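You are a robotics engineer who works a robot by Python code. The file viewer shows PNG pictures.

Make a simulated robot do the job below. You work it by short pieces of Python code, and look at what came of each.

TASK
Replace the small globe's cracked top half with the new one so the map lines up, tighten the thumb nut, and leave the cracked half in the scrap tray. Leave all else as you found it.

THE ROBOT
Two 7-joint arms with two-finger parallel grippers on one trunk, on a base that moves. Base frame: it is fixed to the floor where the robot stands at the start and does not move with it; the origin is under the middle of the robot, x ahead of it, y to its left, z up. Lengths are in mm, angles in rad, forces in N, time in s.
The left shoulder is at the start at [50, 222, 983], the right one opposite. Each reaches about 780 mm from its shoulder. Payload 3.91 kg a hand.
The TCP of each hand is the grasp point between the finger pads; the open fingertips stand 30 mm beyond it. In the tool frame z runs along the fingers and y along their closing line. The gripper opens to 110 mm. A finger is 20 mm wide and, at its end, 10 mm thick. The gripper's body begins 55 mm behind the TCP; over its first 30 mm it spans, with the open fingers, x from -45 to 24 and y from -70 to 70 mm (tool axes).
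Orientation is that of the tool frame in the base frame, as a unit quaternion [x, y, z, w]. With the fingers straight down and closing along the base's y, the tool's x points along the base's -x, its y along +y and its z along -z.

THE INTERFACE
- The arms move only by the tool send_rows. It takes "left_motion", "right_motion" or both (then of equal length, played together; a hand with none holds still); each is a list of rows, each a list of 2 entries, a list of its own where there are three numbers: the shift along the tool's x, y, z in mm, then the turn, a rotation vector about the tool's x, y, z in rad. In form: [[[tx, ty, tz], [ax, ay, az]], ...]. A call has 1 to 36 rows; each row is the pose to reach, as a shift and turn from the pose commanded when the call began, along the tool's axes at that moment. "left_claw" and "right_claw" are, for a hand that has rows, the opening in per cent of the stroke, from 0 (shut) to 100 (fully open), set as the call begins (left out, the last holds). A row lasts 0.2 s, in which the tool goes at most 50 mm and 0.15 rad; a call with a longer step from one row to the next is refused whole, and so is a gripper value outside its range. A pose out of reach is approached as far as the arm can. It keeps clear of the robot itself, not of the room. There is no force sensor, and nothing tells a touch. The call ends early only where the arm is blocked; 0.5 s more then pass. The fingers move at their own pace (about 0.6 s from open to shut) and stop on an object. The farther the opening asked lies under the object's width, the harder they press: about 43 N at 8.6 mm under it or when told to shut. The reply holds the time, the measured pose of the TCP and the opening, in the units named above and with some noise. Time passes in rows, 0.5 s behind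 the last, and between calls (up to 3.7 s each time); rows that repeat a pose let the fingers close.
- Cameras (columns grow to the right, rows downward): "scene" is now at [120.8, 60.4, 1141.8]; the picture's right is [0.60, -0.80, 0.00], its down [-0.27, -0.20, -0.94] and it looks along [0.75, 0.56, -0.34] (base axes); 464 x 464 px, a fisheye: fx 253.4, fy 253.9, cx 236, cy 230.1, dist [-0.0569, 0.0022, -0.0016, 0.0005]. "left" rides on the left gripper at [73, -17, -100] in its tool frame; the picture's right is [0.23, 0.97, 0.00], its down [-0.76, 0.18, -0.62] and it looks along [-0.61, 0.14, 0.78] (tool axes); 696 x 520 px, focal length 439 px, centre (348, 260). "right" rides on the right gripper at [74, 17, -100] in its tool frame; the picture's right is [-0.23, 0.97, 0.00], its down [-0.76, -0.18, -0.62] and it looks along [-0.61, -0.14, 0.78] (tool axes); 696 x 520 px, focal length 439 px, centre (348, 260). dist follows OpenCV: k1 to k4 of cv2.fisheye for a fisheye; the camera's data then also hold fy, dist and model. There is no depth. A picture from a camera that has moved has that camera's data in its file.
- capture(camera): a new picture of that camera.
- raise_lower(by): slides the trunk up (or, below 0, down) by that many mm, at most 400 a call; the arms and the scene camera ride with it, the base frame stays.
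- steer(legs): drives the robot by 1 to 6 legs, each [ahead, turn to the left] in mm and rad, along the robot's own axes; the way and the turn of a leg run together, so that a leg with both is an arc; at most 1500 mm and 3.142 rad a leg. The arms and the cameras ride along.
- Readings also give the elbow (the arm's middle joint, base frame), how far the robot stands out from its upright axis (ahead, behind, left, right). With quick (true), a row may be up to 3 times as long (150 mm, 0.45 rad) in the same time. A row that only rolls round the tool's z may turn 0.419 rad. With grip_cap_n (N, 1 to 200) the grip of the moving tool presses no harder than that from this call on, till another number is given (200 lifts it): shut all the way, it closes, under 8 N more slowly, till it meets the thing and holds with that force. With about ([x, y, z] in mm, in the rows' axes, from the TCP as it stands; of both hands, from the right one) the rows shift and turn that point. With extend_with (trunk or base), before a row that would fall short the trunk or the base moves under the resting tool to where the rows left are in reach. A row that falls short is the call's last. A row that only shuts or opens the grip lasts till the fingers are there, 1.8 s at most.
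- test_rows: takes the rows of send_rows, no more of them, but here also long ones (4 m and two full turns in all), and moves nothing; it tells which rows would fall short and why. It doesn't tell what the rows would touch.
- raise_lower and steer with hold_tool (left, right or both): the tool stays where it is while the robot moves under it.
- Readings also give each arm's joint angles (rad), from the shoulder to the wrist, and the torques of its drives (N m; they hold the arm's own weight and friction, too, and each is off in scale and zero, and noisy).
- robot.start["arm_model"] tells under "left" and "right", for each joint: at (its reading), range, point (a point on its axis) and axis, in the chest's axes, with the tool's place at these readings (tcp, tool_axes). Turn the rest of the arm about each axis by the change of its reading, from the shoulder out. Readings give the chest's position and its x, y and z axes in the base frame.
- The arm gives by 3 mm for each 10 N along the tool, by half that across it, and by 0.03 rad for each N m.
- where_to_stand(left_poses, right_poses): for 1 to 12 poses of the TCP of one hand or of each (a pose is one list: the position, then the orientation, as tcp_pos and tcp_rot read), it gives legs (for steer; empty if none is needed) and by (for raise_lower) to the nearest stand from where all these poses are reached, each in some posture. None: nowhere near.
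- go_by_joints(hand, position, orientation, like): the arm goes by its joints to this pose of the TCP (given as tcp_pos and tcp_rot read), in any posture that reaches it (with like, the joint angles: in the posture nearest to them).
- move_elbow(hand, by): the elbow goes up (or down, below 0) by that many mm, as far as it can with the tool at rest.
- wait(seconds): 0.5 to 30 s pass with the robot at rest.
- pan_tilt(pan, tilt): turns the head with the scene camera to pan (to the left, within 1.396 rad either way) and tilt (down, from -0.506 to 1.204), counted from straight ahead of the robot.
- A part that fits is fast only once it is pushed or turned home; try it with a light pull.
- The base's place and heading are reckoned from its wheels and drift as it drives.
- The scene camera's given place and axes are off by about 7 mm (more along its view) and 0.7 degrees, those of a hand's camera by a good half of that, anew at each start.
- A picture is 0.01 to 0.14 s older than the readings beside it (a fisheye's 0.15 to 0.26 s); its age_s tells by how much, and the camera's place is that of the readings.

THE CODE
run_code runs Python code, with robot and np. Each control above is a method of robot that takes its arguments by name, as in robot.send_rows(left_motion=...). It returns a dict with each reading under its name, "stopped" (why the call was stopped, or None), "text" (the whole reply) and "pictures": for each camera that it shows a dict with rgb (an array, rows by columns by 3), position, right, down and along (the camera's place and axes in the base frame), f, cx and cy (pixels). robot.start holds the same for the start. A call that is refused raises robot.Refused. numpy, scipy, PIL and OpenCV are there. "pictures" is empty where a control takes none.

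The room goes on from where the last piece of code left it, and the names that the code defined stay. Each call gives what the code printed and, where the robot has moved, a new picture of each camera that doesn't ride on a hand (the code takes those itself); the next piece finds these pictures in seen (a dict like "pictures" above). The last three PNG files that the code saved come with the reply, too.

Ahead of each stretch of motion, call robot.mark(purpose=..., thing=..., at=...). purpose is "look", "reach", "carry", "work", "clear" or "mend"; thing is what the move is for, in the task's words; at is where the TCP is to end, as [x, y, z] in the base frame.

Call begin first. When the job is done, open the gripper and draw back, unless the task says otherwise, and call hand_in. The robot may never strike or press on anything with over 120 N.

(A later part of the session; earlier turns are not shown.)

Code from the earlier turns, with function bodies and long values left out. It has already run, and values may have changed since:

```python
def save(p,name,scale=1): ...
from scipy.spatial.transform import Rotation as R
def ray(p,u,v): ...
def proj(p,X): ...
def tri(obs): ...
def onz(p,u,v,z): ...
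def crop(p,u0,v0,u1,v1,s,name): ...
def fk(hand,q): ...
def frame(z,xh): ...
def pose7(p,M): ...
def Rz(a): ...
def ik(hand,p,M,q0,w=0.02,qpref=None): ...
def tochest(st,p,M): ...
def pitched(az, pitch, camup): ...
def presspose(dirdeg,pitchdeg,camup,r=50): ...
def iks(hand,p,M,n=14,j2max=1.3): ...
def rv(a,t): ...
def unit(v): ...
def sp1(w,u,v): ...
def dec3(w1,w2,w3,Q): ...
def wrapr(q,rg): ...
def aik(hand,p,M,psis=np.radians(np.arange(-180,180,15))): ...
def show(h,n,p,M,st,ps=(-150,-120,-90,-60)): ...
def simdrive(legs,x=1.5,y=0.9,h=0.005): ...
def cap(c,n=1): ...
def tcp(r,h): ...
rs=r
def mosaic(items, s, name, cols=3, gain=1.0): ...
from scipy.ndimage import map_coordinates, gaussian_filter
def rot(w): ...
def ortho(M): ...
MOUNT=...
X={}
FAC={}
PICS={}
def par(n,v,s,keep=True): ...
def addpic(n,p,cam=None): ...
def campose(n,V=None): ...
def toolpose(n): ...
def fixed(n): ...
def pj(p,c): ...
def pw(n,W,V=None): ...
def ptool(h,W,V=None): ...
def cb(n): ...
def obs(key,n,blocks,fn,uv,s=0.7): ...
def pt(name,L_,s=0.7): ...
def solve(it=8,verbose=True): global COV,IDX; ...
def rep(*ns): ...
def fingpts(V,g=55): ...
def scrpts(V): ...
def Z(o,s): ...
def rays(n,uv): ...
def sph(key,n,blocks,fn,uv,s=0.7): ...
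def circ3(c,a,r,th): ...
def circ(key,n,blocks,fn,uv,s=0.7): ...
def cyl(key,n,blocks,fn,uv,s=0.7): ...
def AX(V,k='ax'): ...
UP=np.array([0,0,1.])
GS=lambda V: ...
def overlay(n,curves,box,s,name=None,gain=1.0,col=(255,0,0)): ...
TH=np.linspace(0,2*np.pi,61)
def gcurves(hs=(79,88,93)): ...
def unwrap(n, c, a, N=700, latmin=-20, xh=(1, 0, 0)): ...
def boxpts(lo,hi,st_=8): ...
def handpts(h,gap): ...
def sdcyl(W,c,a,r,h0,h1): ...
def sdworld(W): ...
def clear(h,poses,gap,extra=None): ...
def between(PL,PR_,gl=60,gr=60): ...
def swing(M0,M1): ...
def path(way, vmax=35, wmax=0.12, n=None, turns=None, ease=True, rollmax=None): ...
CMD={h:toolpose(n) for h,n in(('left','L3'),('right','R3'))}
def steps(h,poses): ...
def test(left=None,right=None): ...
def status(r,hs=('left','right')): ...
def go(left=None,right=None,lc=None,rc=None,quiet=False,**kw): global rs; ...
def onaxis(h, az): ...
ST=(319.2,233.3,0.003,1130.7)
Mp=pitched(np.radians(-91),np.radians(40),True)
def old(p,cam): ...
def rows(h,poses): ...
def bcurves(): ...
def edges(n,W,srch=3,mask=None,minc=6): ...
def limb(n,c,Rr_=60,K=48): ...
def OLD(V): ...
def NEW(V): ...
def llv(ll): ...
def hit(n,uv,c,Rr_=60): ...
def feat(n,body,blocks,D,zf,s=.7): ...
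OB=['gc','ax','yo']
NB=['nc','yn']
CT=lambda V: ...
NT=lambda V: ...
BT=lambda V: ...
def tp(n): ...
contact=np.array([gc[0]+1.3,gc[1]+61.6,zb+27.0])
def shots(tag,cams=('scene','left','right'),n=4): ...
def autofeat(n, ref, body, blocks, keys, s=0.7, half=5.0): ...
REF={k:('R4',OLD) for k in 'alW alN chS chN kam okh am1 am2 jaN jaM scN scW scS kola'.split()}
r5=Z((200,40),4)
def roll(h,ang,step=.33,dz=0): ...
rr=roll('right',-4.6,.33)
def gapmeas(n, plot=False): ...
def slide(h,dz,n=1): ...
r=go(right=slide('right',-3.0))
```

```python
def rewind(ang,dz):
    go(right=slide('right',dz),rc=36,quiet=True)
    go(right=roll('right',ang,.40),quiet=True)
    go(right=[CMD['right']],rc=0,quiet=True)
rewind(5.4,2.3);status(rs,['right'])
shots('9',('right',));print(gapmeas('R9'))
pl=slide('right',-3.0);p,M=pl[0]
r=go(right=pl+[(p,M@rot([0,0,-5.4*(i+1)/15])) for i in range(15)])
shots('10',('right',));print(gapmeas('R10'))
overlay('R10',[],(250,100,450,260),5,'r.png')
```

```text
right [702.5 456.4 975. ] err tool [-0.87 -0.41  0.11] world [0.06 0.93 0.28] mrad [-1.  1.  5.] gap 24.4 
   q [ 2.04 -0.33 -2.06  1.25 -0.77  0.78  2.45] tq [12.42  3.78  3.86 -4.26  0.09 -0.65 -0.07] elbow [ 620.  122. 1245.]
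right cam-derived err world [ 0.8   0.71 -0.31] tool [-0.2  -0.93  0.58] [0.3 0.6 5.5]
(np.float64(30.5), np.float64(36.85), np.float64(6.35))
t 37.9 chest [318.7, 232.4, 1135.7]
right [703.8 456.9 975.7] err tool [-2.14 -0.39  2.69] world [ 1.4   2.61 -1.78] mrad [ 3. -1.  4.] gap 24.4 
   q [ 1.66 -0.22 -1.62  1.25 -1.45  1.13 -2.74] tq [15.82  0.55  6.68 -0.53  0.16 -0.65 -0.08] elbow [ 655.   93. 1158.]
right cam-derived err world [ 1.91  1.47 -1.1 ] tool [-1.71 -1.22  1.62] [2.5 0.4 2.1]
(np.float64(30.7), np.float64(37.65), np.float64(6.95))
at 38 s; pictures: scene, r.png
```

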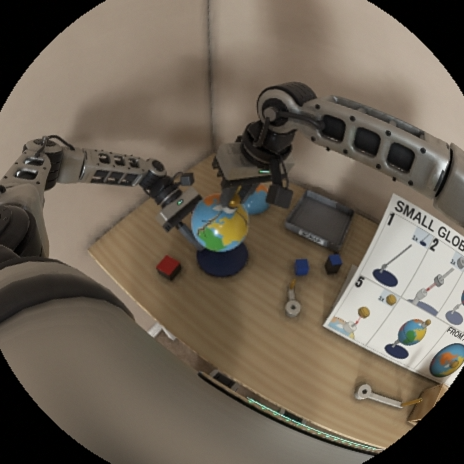

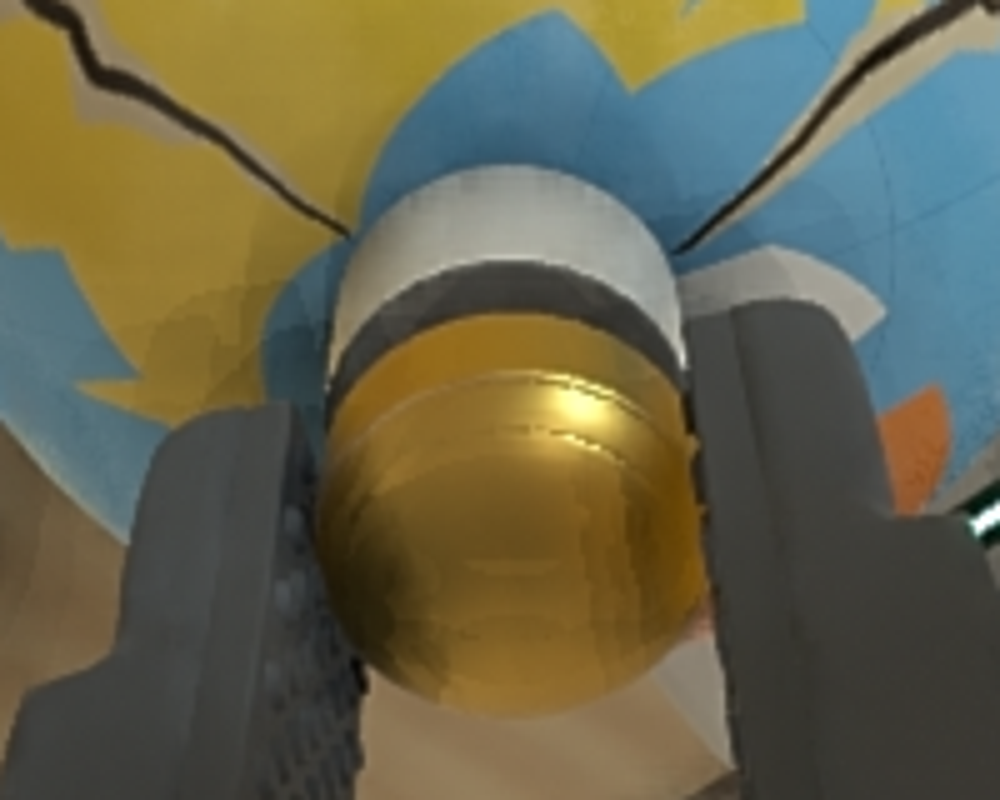

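```python
status(rs,['left'])
rewind(5.4,3.0)
shots('11',('right',));print(gapmeas('R11'))
pl=slide('right',-3.2);p,M=pl[0]
r=go(right=pl+[(p,M@rot([0,0,-5.4*(i+1)/15])) for i in range(15)]);status(rs,['left'])
shots('12',('right',));print(gapmeas('R12'))
overlay('R12',[],(250,100,450,260),5,'r.png')
```

```text
left [706.5 559.5 798.5] err tool [ 6.62 -1.26 -6.39] world [1.27 0.62 9.18] mrad [-0. 27.  1.] gap 37.3 
   q [ 1.24  1.22 -1.9   1.38  2.65 -1.08  1.1 ] tq [ 2.31  0.08 -0.97 -0.82 -1.74  2.27 -0.09] elbow [ 480.  730. 1092.]
right cam-derived err world [-0.17 -1.54 -0.92] tool [1.59 0.83 0.23] [ 0.8  2.4 -1. ]
(np.float64(28.8), np.float64(35.55), np.float64(6.75))
t 46.9 chest [318.4, 233.1, 1136.4]
right [704.  456.7 976.1] err tool [-2.22 -0.58  2.44] world [ 1.6   2.49 -1.56] mrad [ 2.  3. -5.] gap 24.9 
   q [ 1.63 -0.22 -1.6   1.25 -1.48  1.15 -2.74] tq [15.46 -0.67  7.07 -0.81  0.25 -1.04 -0.01] elbow [ 655.   98. 1154.]
left [706.7 560.3 799.5] err tool [ 6.86 -1.45 -7.65] world [ 1.47  1.42 10.18] mrad [-5. 24.  5.] gap 37.3 
   q [ 1.24  1.21 -1.9   1.37  2.65 -1.08  1.1 ] tq [ 1.7  -0.51 -0.71 -1.27 -1.61  2.16 -0.08] elbow [ 480.  729. 1093.]
right cam-derived err world [ 1.16  1.62 -1.9 ] tool [-1.18 -0.64  2.4 ] [ 2.5  2.7 -4.1]
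(np.float64(28.8), np.float64(36.5), np.float64(7.7))
at 47 s; pictures: scene, r.png
```

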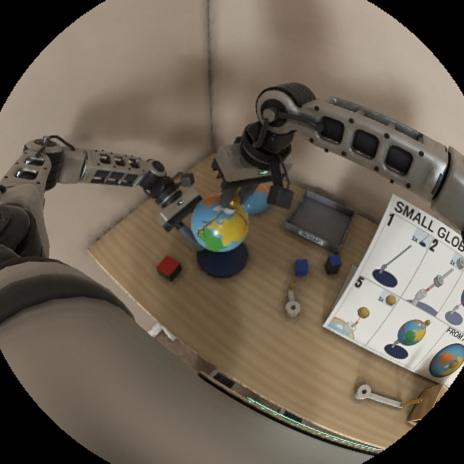

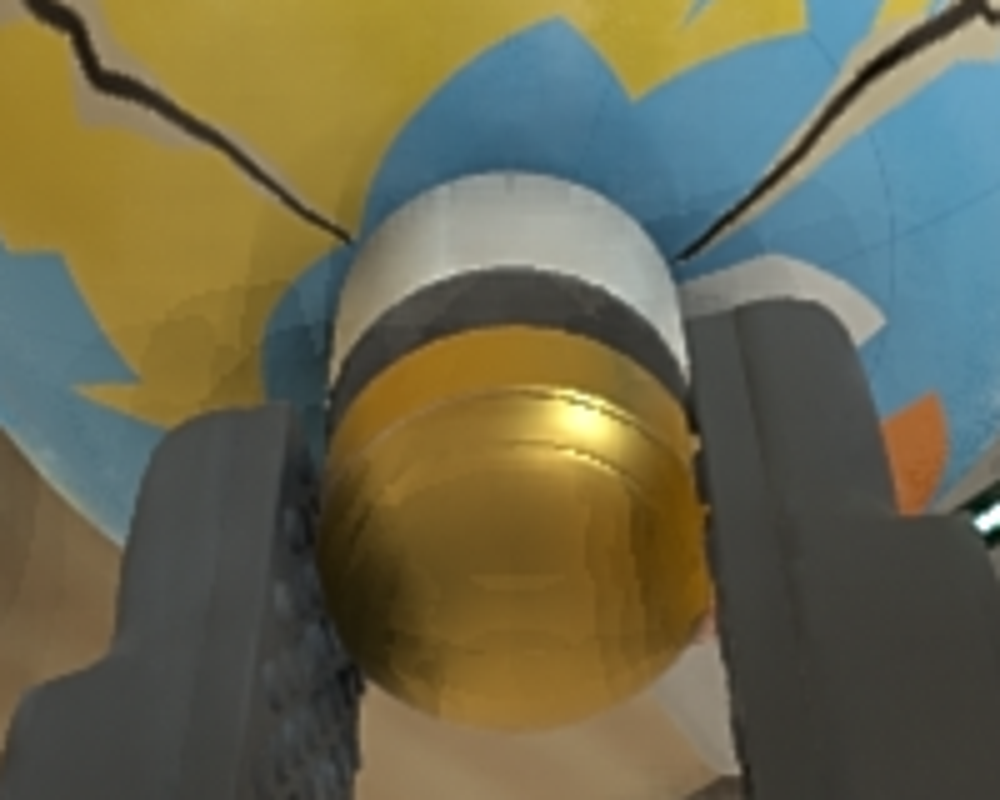

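```python
gprev=7.7;k=13;NSTROKE=3
for it in range(2):
    rewind(5.4,2.35)
    pl=slide('right',-3.2);p,M=pl[0]
    r=go(right=pl+[(p,M@rot([0,0,-5.4*(i+1)/15])) for i in range(15)]);NSTROKE+=1
    shots(str(k),('right',));g=gapmeas('R%d'%k);print(g);k+=1
    e=CMD['right'][1].T@(tcp(r,'right')[0]-CMD['right'][0])
    if g[2]-gprev>1.5 or e[2]<1.2 or r['stopped']: break
    gprev=g[2]
print(NSTROKE);status(rs,['left'])
overlay('R%d'%(k-1),[],(250,100,450,260),5,'r.png')
```

```text
t 55.4 chest [318.9, 233.0, 1130.9]
right [704.  453.5 979.7] err tool [-0.92 -1.36 -1.28] world [ 1.62 -0.37  1.26] mrad [  5.  -4. -10.] gap 24.9 
   q [ 1.66 -0.21 -1.6   1.27 -1.46  1.15 -2.74] tq [11.98 -0.45  5.47  0.22  0.45 -0.67 -0.03] elbow [ 655.   95. 1158.]
right cam-derived err world [1.59 0.08 1.7 ] tool [-1.43 -1.08 -1.49] [  5.   -4.7 -10.1]
(np.float64(29.7), np.float64(40.9), np.float64(11.2))
4
left [707.1 559.9 799.5] err tool [ 7.12 -1.85 -7.35] world [ 1.87  1.02 10.18] mrad [ 1. 24.  0.] gap 37.3 
   q [ 1.24  1.23 -1.89  1.39  2.63 -1.08  1.12] tq [ 1.7   0.36 -0.81 -1.08 -1.77  1.99 -0.19] elbow [ 480.  730. 1086.]
at 55 s; pictures: scene, r.png
```

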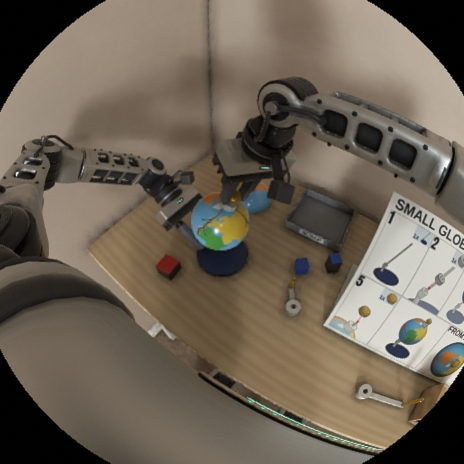

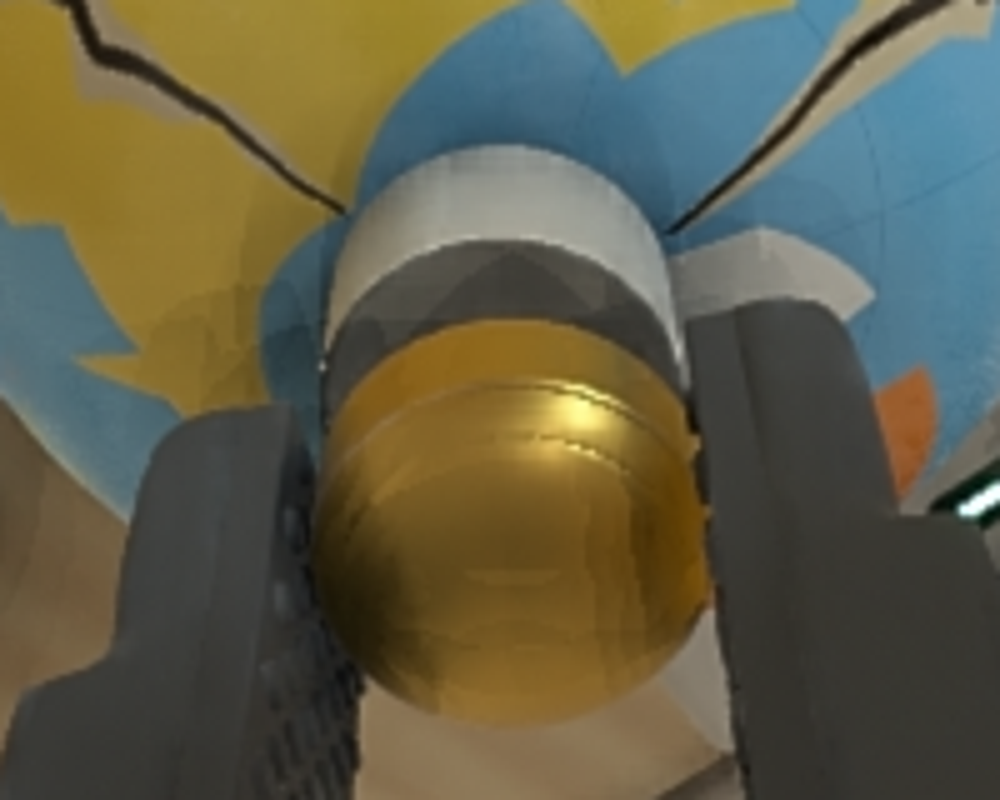

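```python
NUTFREE=CMD['right']
def aim(h,p,M,target,uv):
    m,Cm=MOUNT[h]
    for i in range(6):
        o=p+M@m;d=M@Cm@unit([(uv[0]-348)/438.8,(uv[1]-260)/438.8,1]);t=unit(target-o);c=np.cross(d,t);M=rot(c)@M
    return p,M
park=aim('right',np.array([595,205,935.]),CMD['right'][1],np.array([704,485,905.]),(555,150))
print('park z',park[1][:,2],'x',park[1][:,0],'cam',park[0]+park[1]@MOUNT['right'][0])
def collar(c,a,az,pitch,h=67.5,zt_=23.5):
    # grasp of a collar whose middle is h above c; the wrist leans by pitch toward the camera side
    F=frame(a,[1,0,0]);M=frame(-a,F[:,0]*np.cos(az)+F[:,1]*np.sin(az))@rot([0,-pitch,0]);return c+a*h-M[:,2]*zt_,M
PIT=np.radians(13);a=AX(X)
gold=collar(X['gc'],a,np.radians(150),PIT,68,22.5)
tray=np.array([950,338,763.])
print('tool z',gold[1][:,2])
show('left','old',*gold,ST,ps=(-105,-90,-75,-60));show('left','old+95',gold[0]+a*95,gold[1],ST,ps=(-105,-90,-75,-60))
show('left','tray',*collar(tray,UP,np.radians(169),PIT,68,22.5),ST,ps=(-90,-60))
show('left','new',*collar(X['nc'],UP,np.radians(100),0),ST,ps=(-90,-60))
pl_=collar(X['gc'],a,np.radians(228.75),0);show('left','place',*pl_,ST,ps=(-90,-75,-60));show('left','place+95',pl_[0]+95*a,pl_[1],ST,ps=(-90,-75,-60))
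print('gap to parked right',[between([(g[0]+a*s,g[1])],[park]) for g in(gold,pl_) for s in(0,100)],clear('right',[park],26))
p,M=CMD['right']
PRr=[(p-M[:,2]*s,M) for s in(3,10,20)]+path([(p-M[:,2]*20,M),(p-M[:,2]*45+[-15,-25,0],M),(np.array([630,290,985.]),ortho(M+park[1])),park],n=23)
preold=(gold[0]+a*50,gold[1])
wl=[CMD['left'],(contact+[0,22,38],Mp),(np.array([704,612,900.]),pitched(np.radians(-91),np.radians(52),True)@rot([0,0,.3])),(np.array([702,560,1010.]),frame([0.05,-.1,-1],[-1,-.15,0])),(preold[0]+a*15+[0,15,0],gold[1]),preold]
PL=path(wl,n=26)
print(steps('left',PL),clear('left',PL,50),steps('right',PRr),clear('right',PRr,26),between(PL,PRr))
test(PL,PRr)
```

```text
park z [ 0.54  0.57 -0.62] x [-0.59 -0.26 -0.76] cam [487.21 141.42 944.07]
tool z [ 0.21  0.28 -0.94]
old d 293
     -90 [ 1.59  0.93 -1.57  2.23  1.3  -1.8   0.69] 0.21 [ 561.  683. 1134.]
     -75 [ 1.96  0.88 -1.98  2.23  1.42 -1.56  0.75] 0.28 [ 559.  675. 1200.]
     -60 [ 2.24  0.76 -2.31  2.23  1.52 -1.33  0.77] 0.25 [ 554.  650. 1261.]
old+95 d 314
     -90 [ 1.78  0.78 -1.46  2.15  1.56 -1.94  0.76] 0.06 [ 589.  651. 1180.]
     -75 [ 2.1   0.76 -1.81  2.15  1.68 -1.71  0.75] 0.3 [ 568.  648. 1241.]
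     -60 [ 2.37  0.67 -2.12  2.15  1.8  -1.48  0.71] 0.36 [ 544.  629. 1298.]
tray d 553
     -90 [ 1.41  0.2  -1.61  0.82  1.4  -1.21  0.45] 0.6 [ 660.  496. 1084.]
     -60 [ 1.61  0.14 -2.12  0.82  1.89 -1.    0.44] 0.44 [ 666.  482. 1132.]
new d 560
     -90 [ 1.4   0.53 -1.54  0.74  1.51 -1.42 -1.18] 0.59 [ 632.  588. 1085.]
     -60 [ 1.6   0.48 -2.13  0.74  2.01 -1.23 -1.22] 0.44 [ 640.  578. 1128.]
place d 338
     -90 [ 1.58  0.79 -1.57  2.05  1.43 -1.96  2.07] 0.05 [ 591.  654. 1132.]
     -75 [ 1.88  0.75 -1.92  2.05  1.56 -1.73  2.09] 0.28 [ 589.  646. 1194.]
     -60 [ 2.13  0.65 -2.23  2.05  1.7  -1.5   2.08] 0.34 [ 584.  623. 1252.]
place+95 d 358
     -75 [ 2.02  0.64 -1.79  1.97  1.79 -1.88  2.1 ] 0.13 [ 595.  618. 1236.]
     -60 [ 2.26  0.56 -2.07  1.97  1.92 -1.67  2.04] 0.34 [ 575.  601. 1290.]
gap to parked right [158, 162, 127, 139] {}
(np.float64(28.0), 0.147) {'f.globe': 18, 'f.nut': 15, 'f.table': 13, 'b.globe': 27, 'b.table': 41, 'b.wall': 31} (np.float64(14.4), 0.051) {'f.globe': 26, 'f.nut': 0} 92
right hand would fall short: row 21, 22, 23, 24, 25, 26 (row 21: joint 4 at its end (1 is at the shoulder); short by 3.0 mm and 0.017 rad; the last pose is in reach with the trunk moved by 100.0 mm; with extend_with the robot looks for a place from which the rows are in reach)
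at 55 s; pictures: scene
```

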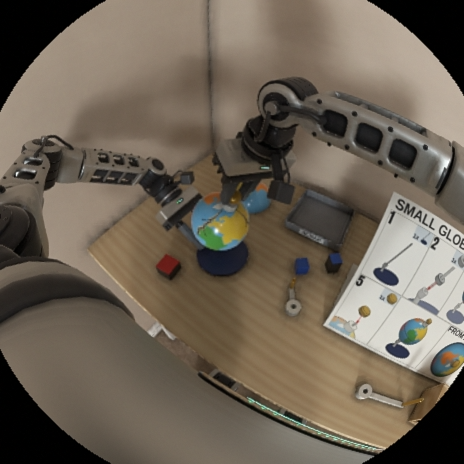

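```python
park=aim('right',np.array([625,268,945.]),CMD['right'][1],np.array([704,485,905.]),(560,150))
print('park z',park[1][:,2],'cam',park[0]+park[1]@MOUNT['right'][0]);show('right','park',*park,ST)
print('gap to parked right',[between([(g[0]+a*s,g[1])],[park]) for g in(gold,pl_) for s in(0,100)])
p,M=CMD['right']
PRr=[(p-M[:,2]*s,M) for s in(3,10,19)]+path([(p-M[:,2]*19,M),(p-M[:,2]*42+[-6,-12,0],M),(np.array([655,330,990.]),ortho(M+park[1])),park],n=25,ease=True)
PL=path(wl,n=28)
print(steps('left',PL),clear('left',PL,50),steps('right',PRr),clear('right',PRr[3:],26),between(PL,PRr))
test(PL,PRr)
```

```text
park z [ 0.56  0.5  -0.66] cam [514.7  210.16 960.17]
park d 228
     60 [ 1.94  0.2  -2.11  2.48 -2.66  1.15 -0.98] 0.03 [ 649.  -31. 1228.]
     90 [ 1.47  0.38 -1.78  2.48 -2.67  1.39 -1.45] 0.03 [ 651.  -81. 1098.]
gap to parked right [87, 90, 54, 86]
(np.float64(26.2), 0.136) {'f.globe': 18, 'f.nut': 15, 'f.table': 12, 'b.globe': 26, 'b.table': 40, 'b.wall': 30} (np.float64(11.6), 0.048) {'f.globe': 46, 'f.nut': 12} 87
every row is in reach
at 55 s; pictures: scene
```

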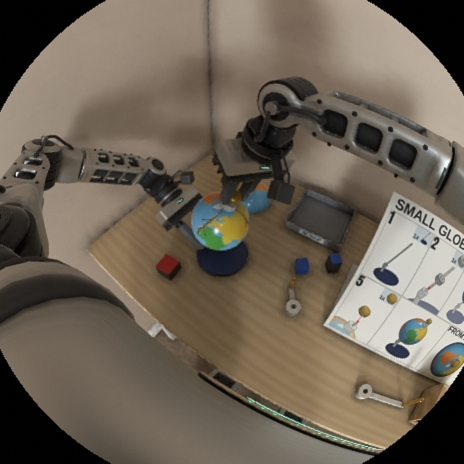

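```python
park=aim('right',np.array([650,262,940.]),CMD['right'][1],np.array([704,485,905.]),(565,125))
show('right','park',*park,ST)
print('gap to parked right',[between([(g[0]+a*s,g[1])],[park]) for g in(gold,pl_) for s in(0,100)],clear('right',[park],26))
p,M=CMD['right']
PRr=[(p-M[:,2]*s,M) for s in(3,10,19)]+path([(p-M[:,2]*19,M),(p-M[:,2]*42+[-4,-12,0],M),(np.array([668,330,990.]),ortho(M+park[1])),park],n=25,ease=True)
t=robot.test_rows(left_motion=rows('left',PL),right_motion=rows('right',PRr))['text'];print(t,between(PL,PRr))
if t.startswith('every') and between(PL,PRr)>50:
    robot.mark(purpose="reach",thing="cracked top half (the right hand keeps the thumb nut aside)",at=[float(x) for x in PL[-1][0]])
    r=go(PL,PRr,lc=42)
    shots('20')
    overlay('L20',gcurves(()),(150,0,550,300),3,'l.png');overlay('R20',gcurves(()),(0,0,696,400),2,'r.png')
```

```text
park d 240
     60 [ 1.92  0.33 -2.2   2.44 -2.85  0.97 -1.01] 0.01 [ 643.  -70. 1218.]
     90 [ 1.44  0.54 -1.79  2.44 -2.74  1.14 -1.55] 0.08 [ 633. -124. 1091.]
gap to parked right [87, 92, 49, 81] {}
every row is in reach 89
t 62.1 chest [318.2, 232.9, 1131.8]
left [ 696.9  448.  1004.4] err tool [2.05 1.85 0.98] world [-0.59  2.85 -0.32] mrad [ 9. -1. -4.] gap 46.5 
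   q [ 1.84  0.86 -1.68  2.21  1.49 -1.76  0.74] tq [ 9.13 -0.77  4.94 -0.74 -0.25 -0.06  0.  ] elbow [ 570.  671. 1186.]
right [650.4 262.5 941.8] err tool [-1.74  0.5  -0.61] world [0.4 0.5 1.8] mrad [-2.  3. -4.] gap 24.9 
   q [ 1.45  0.53 -1.8   2.43 -2.74  1.13 -1.54] tq [10.58 -0.08  4.48  1.27 -0.67 -0.3   0.06] elbow [ 633. -124. 1094.]
left cam-derived err world [-2.3   3.02  0.39] tool [3.55 1.4  0.01] [ 5.3  1.5 -4.5]
right cam-derived err world [1.91 1.55 1.7 ] tool [-2.85  0.34  0.85] [-2.7  3.2 -3.2]
at 62 s; pictures: scene, l.png, r.png
```

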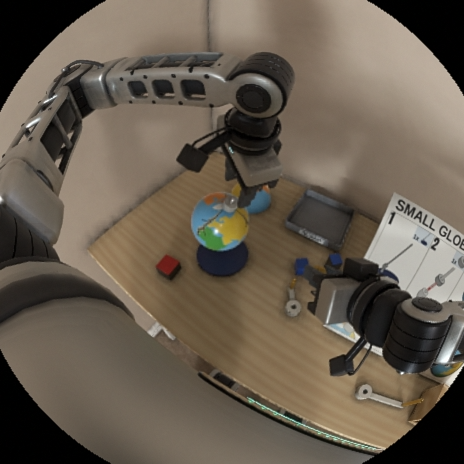

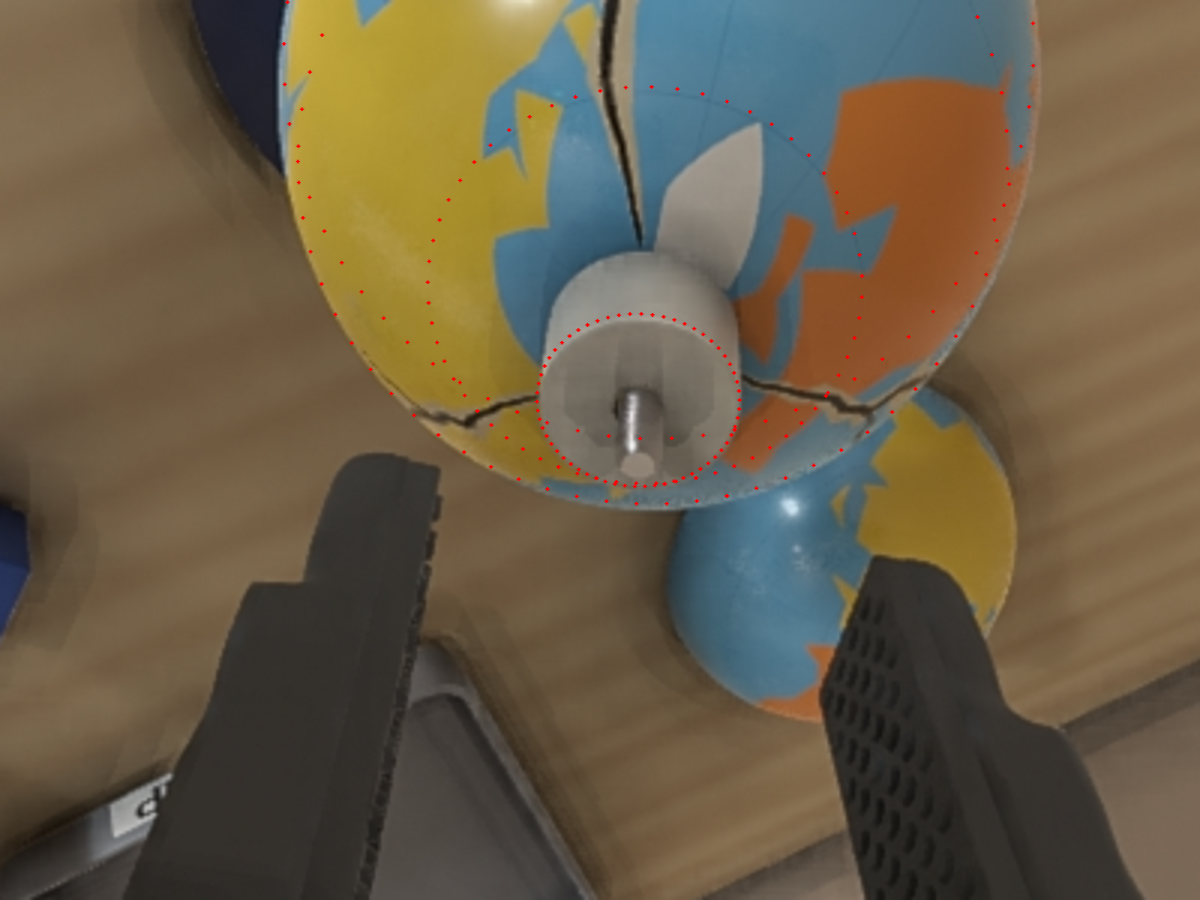

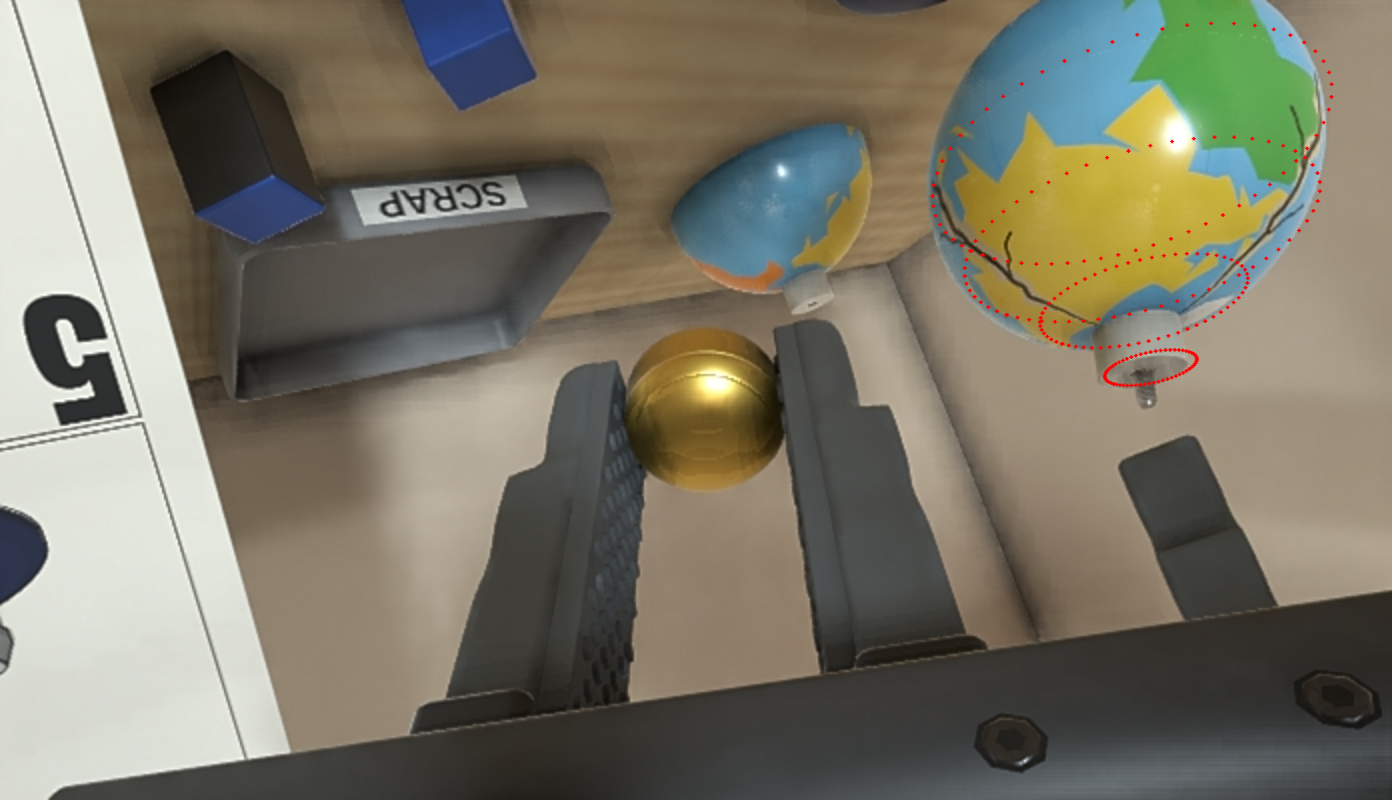

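```python
def newstate(i,prev,s=1.0):
    g,x,y=('gc%d'%i,'ax%d'%i,'yo%d'%i);pg,px,py=prev
    par(g,X[pg],100);par(x,[X['ax'][0],X[px][1]],[.003,1]);par(y,X[py],1)
    FAC['link%d'%i]=([g,x,y,pg,px,py],lambda V:np.r_[(V[g]-V[pg])/[s,s,.1],(V[x]-V[px])/[.0005,.012*s],(V[y]-V[py])/.03])
    def OLDi(V): return V[g],frame(AX(V,x),[1,0,0])@rot([0,0,V[y][0]])
    OLDi.__name__='OLD%d'%i
    return OLDi,[g,x,y]
OLD2,OB2=newstate(2,OB)
for k_ in list(PICS): par('n_'+k_,np.zeros(6),[.9]*3+[.002]*3)
print(autofeat('L20',REF,OLD2,OB2,REF),autofeat('R20',REF,OLD2,OB2,REF))
print(autofeat('R7',REF,OLD,OB,REF),autofeat('R6',REF,OLD,OB,REF))
GS2=lambda V:(V['gc2'],V['Rs'][0])
sph('gs','L20',['gc2','Rs'],GS2,edges('L20',limb('L20',X['gc']),4,lambda u,v:not(375<u<470 and v>120)),1.0)
sph('gs','R20',['gc2','Rs'],GS2,edges('R20',limb('R20',X['gc']),5,lambda u,v:not(540<u<600 and v>140)),1.0)
sph('gs','S20',['gc2','Rs'],GS2,edges('S20',limb('S20',X['gc'],K=24),2,lambda u,v:not(u>222 and v<216) and u>196),.8)
mosaic([(L20:=PICS['L20'],310,80,110,100),(R20:=PICS['R20'],520,130,110,100)],7,'c1.png',2)
mosaic([(R20,60,0,280,130)],5,'c2.png',1)
mosaic([(R20,330,50,130,120),(L20,365,120,130,120)],6,'c3.png',2)
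```

```text
['alN', 'scN', 'scW', 'scS', 'kola', 'lab', 'grn', 'hu1', 'hu2', 'hu3', 'hu4', 'hu5', 'baf1', 'baf2', 'flo'] ['scN', 'scW', 'scS', 'kola']
['kam', 'am1', 'am2', 'jaN', 'scN', 'scW', 'scS', 'kola', 'lab'] ['alW', 'alN', 'chS', 'chN', 'kam', 'okh', 'am1', 'am2', 'jaN', 'jaM']
at 62 s; pictures: c1.png, c2.png, c3.png
```

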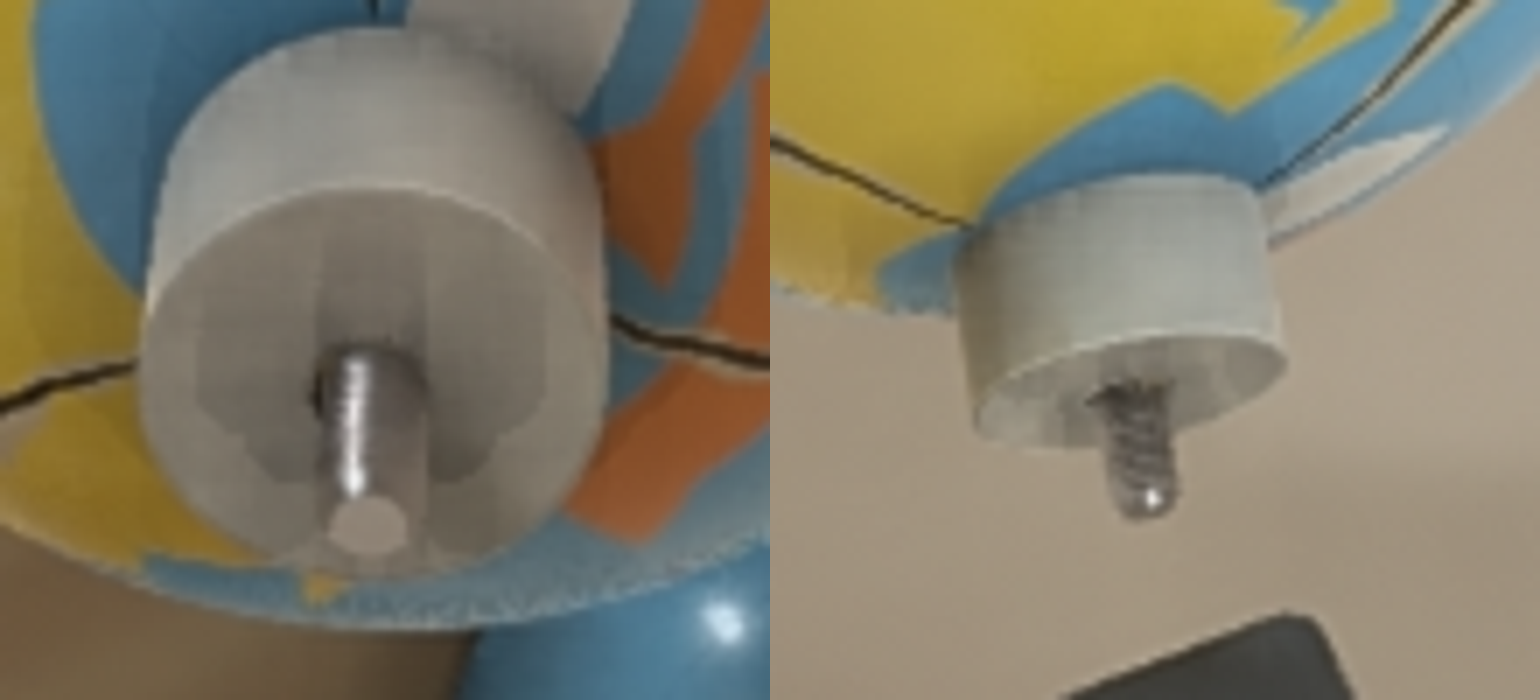

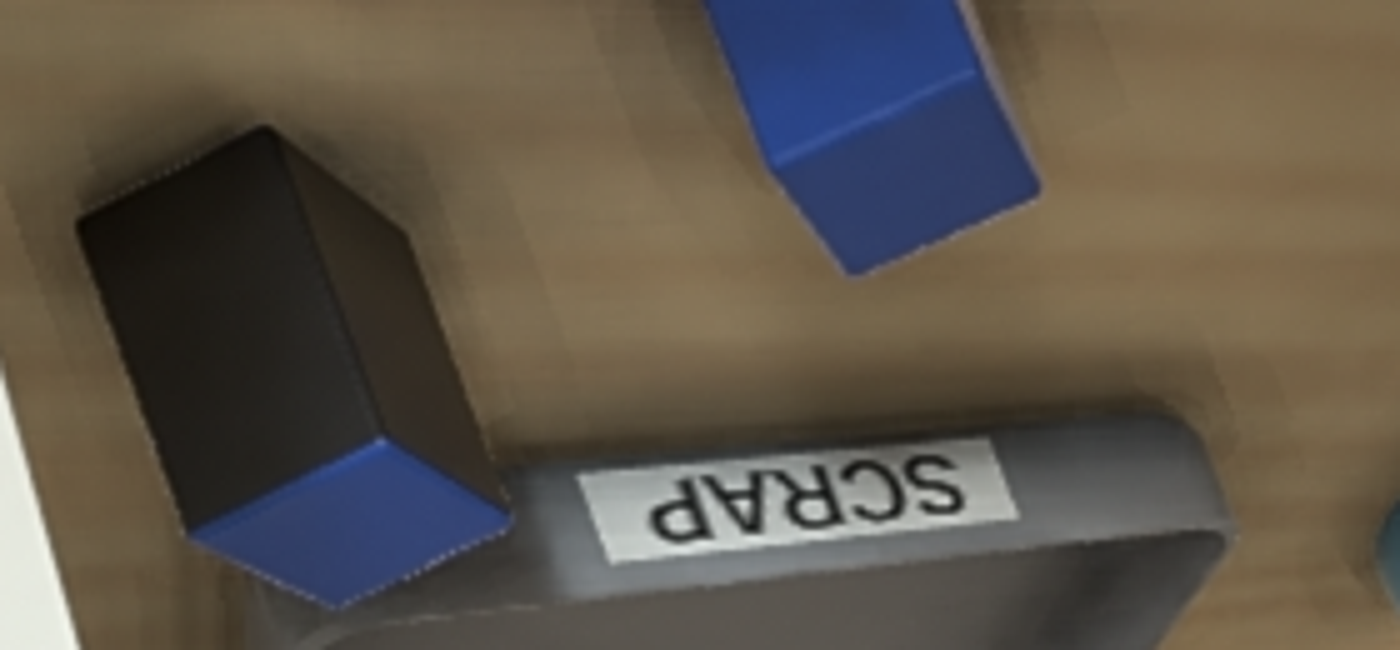

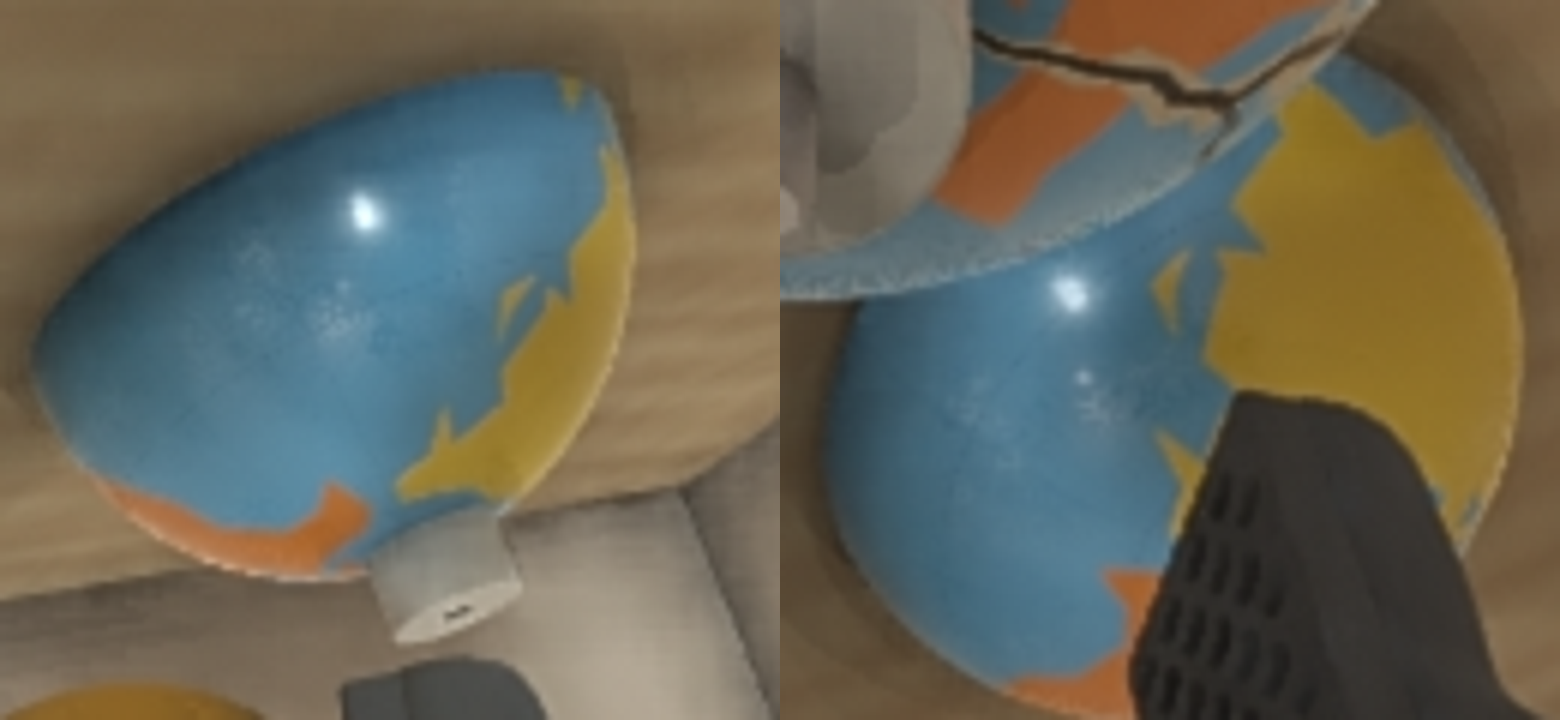

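```python
l1=Z((310,80),7);r1=Z((520-110,130),7);r2=Z((60,0),5);r3=Z((330,50),6);l3=Z((365-130,120),6)
par('tip',86,5)
TIP2=lambda V:V['gc2']+AX(V,'ax2')*V['tip'][0]
obs('tip','L20',['gc2','ax2','tip'],TIP2,l1(367,525),.8);obs('tip','R20',['gc2','ax2','tip'],TIP2,r1(1145,513),1.0)
CT2=lambda V:(V['gc2']+AX(V,'ax2')*V['col'][1],AX(V,'ax2'),V['col'][0])
circ('ctop','L20',['gc2','ax2','col'],CT2,[l1(*q) for q in[(137,380),(175,275),(270,205),(375,186),(480,210),(575,290),(608,390),(560,505),(370,578),(190,500)]],.8)
circ('ctop','R20',['gc2','ax2','col'],CT2,[r1(*q) for q in[(975,420),(1030,372),(1120,343),(1220,333),(1288,358),(1220,412),(1040,446)]],.8)
for k_,q in {'tb-x':(381,438),'tb+y':(514,522),'tb+x':(337,610),'tb-xb':(266,123),'bc-x':(975,68),'bc+y':(1043,193),'bc+x':(853,279),'bc-y':(772,167)}.items(): pt(k_,[('R20',*r2(*q))],1.0)
pt('hole',[('R20',*r3(457,611))],.6)
feat('R20',NEW,NB,dict(alW=(331,479),alN=(371,510),chS=(394,488),kam=(444,405)),r3,.8)
feat('L20',NEW,NB,dict(alW=(1102,570),kam=(1156,428),am2=(1204,354),jaM=(1152,288)),l3,.8)
solve(5);rep('d_left','d_right','gc','gc2','ax','ax2','yo2','tip','col','nc','yn','zt','n_L20','n_R20')
for h,n in(('left','L20'),('right','R20')):
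    p,M=tp(n);print(h,'fit-CMD',p-CMD[h][0],R.from_matrix(CMD[h][1].T@M).as_rotvec()*1000)
```

```text
big residuals {'bc-y@R3': 1.9, 'OLD2alN@L20': 2.1, 'gs@R20': 2.2}
d_left [-5.0231 -1.3971  3.1491 -0.0016 -0.0067  0.0093] +- [0.225 0.392 0.648 0.002 0.001 0.001]
d_right [-2.2304 -1.4655 -0.4873 -0.0037  0.0079 -0.0063] +- [0.178 0.389 0.661 0.002 0.001 0.001]
gc [704.0699 498.3351 875.5255] +- [0.309 0.4   0.545]
gc2 [704.6135 497.7812 875.5142] +- [0.482 0.521 0.549]
ax [ 0.4086 -1.6045] +- [0.001 0.005]
ax2 [ 0.4086 -1.5891] +- [0.001 0.008]
yo2 [3.1447] +- [0.004]
tip [85.202] +- [0.441]
col [12.9405 73.7552] +- [0.068 0.21 ]
nc [913.7943 547.9011 760.058 ] +- [0.628 0.584 0.752]
yn [0.8918] +- [0.006]
zt [760.281] +- [0.709]
n_L20 [-0.0324  0.3228  0.6469 -0.0004 -0.002   0.0009] +- [0.588 0.509 0.523 0.002 0.002 0.002]
n_R20 [-0.4444 -0.3652 -2.2389  0.0001  0.0001 -0.0003] +- [0.605 0.548 0.619 0.001 0.001 0.002]
left fit-CMD [-1.67  2.61  0.11] [ 6.17  0.88 -2.58]
right fit-CMD [0.11 0.14 1.31] [-2.58  3.39 -3.47]
at 62 s; pictures: none, as the robot has not moved
```

```python
CMD['left']=tp('L20');a=AX(X,'ax2')
gold=collar(X['gc2'],a,np.radians(150),PIT,68,24.5)
PL=path([CMD['left'],gold],n=6)
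robot.mark(purpose="reach",thing="cracked top half",at=[float(x) for x in gold[0]])
r=go(PL)
shots('21',('left',))
print(autofeat('L21',REF,OLD2,OB2,REF))
def gcur(B,hs=()):
    c,F=B(X);a=F[:,2];Rs=X['Rs'][0]
    return [circ3(c+a*Rs*np.sin(l),a,Rs*np.cos(l),TH) for l in np.radians([0,30,60])]+[circ3(c+a*X['col'][1],a,X['col'][0],TH)]
solve(3)
p,M=tp('L21');print('collar in tool',M.T@(X['gc2']+68*AX(X,'ax2')-p),'axis',M.T@AX(X,'ax2'),'fit-CMD',p-CMD['left'][0])
overlay('L21',gcur(OLD2),(200,40,500,300),4,'l.png')
```

```text
t 63.6 chest [319.3, 234.2, 1134.4]
left [700.8 462.  961.5] err tool [-2.37 -0.42 -0.76] world [ 1.63 -1.83  0.61] mrad [ 2.  2. -2.] gap 46.5 
   q [ 1.77  0.9  -1.77  2.21  1.36 -1.68  0.72] tq [ 8.63 -0.52  4.82  0.05 -0.3  -0.06 -0.06] elbow [ 563.  678. 1170.]
left cam-derived err world [ 1.61 -0.93 -0.29] tool [-1.86 -0.04  0.33] [ 2.2  1.7 -1.1]
['scN', 'scW', 'scS', 'kola', 'lab', 'grn', 'hu1', 'hu2', 'hu3', 'hu4', 'hu5', 'baf1', 'baf2']
big residuals {'bc-y@R3': 1.9, 'OLD2alN@L20': 1.9, 'gs@R20': 2.2}
collar in tool [ 1.6   0.3  24.91] axis [-0.22 -0.   -0.97] fit-CMD [ 1.4  -1.03  0.14]
at 64 s; pictures: scene, l.png
```

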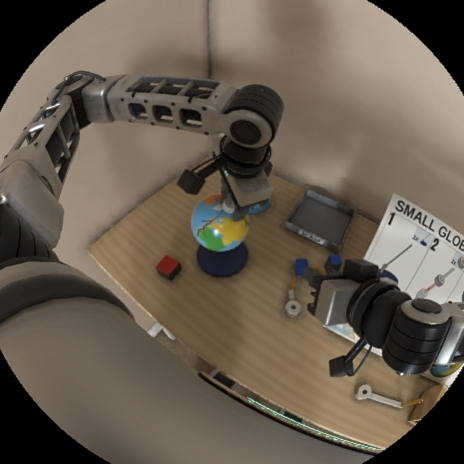

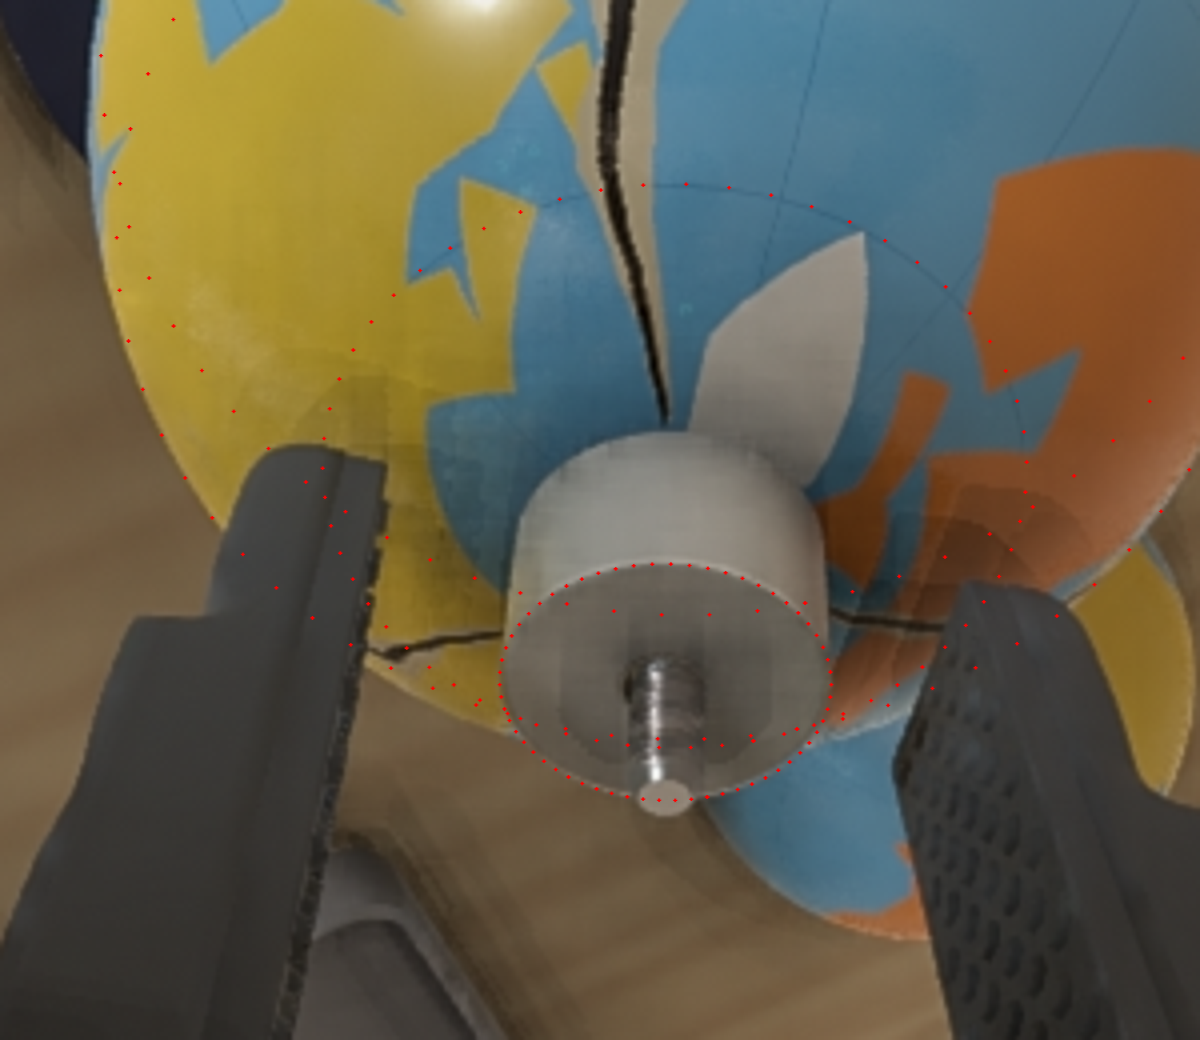

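```python
obs('tip','L21',['gc2','ax2','tip'],TIP2,r5(665,798),.7)
a=AX(X,'ax2')
robot.mark(purpose="work",thing="cracked top half",at=[float(x) for x in CMD['left'][0]+a*18])
r=go([CMD['left']],lc=0,grip_cap_n=25)
shots('22',('left',))
p,M=CMD['left']
r=go([(p+a*s,M) for s in(2,6,12,18)])
shots('23')
overlay('L23',[],(100,0,600,300),2,'l.png');overlay('R23',[],(440,0,696,260),5,'r.png')
```

```text
t 64.8 chest [319.1, 234.1, 1134.5]
left [701.  462.1 961.7] err tool [-2.48 -0.17 -0.88] world [ 1.83 -1.73  0.81] mrad [ 1. -2. -2.] gap 24.0 
   q [ 1.77  0.9  -1.77  2.21  1.36 -1.69  0.72] tq [ 7.96 -1.03  4.16 -0.12 -0.08  0.09 -0.02] elbow [ 564.  679. 1172.]
left cam-derived err world [ 1.79 -0.77 -0.11] tool [-1.92  0.24  0.24] [ 0.6  0.4 -1.6]
t 66.0 chest [319.3, 234.2, 1134.4]
left [700.9 454.8 976.6] err tool [-2.56 -0.84  0.6 ] world [ 1.86 -1.88 -0.81] mrad [-2.  1.  1.] gap 23.6 
   q [ 1.79  0.88 -1.74  2.21  1.41 -1.72  0.73] tq [ 9.39 -1.56  5.34 -0.48 -0.13  0.05  0.01] elbow [ 567.  675. 1175.]
left cam-derived err world [ 0.71 -2.3  -0.43] tool [-1.83 -1.62 -0.11] [-1.9  1.9 -0.5]
right cam-derived err world [2.02 1.63 1.67] tool [-2.91  0.33  0.97] [-2.5  3.5 -3.1]
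at 66 s; pictures: scene, l.png, r.png
```

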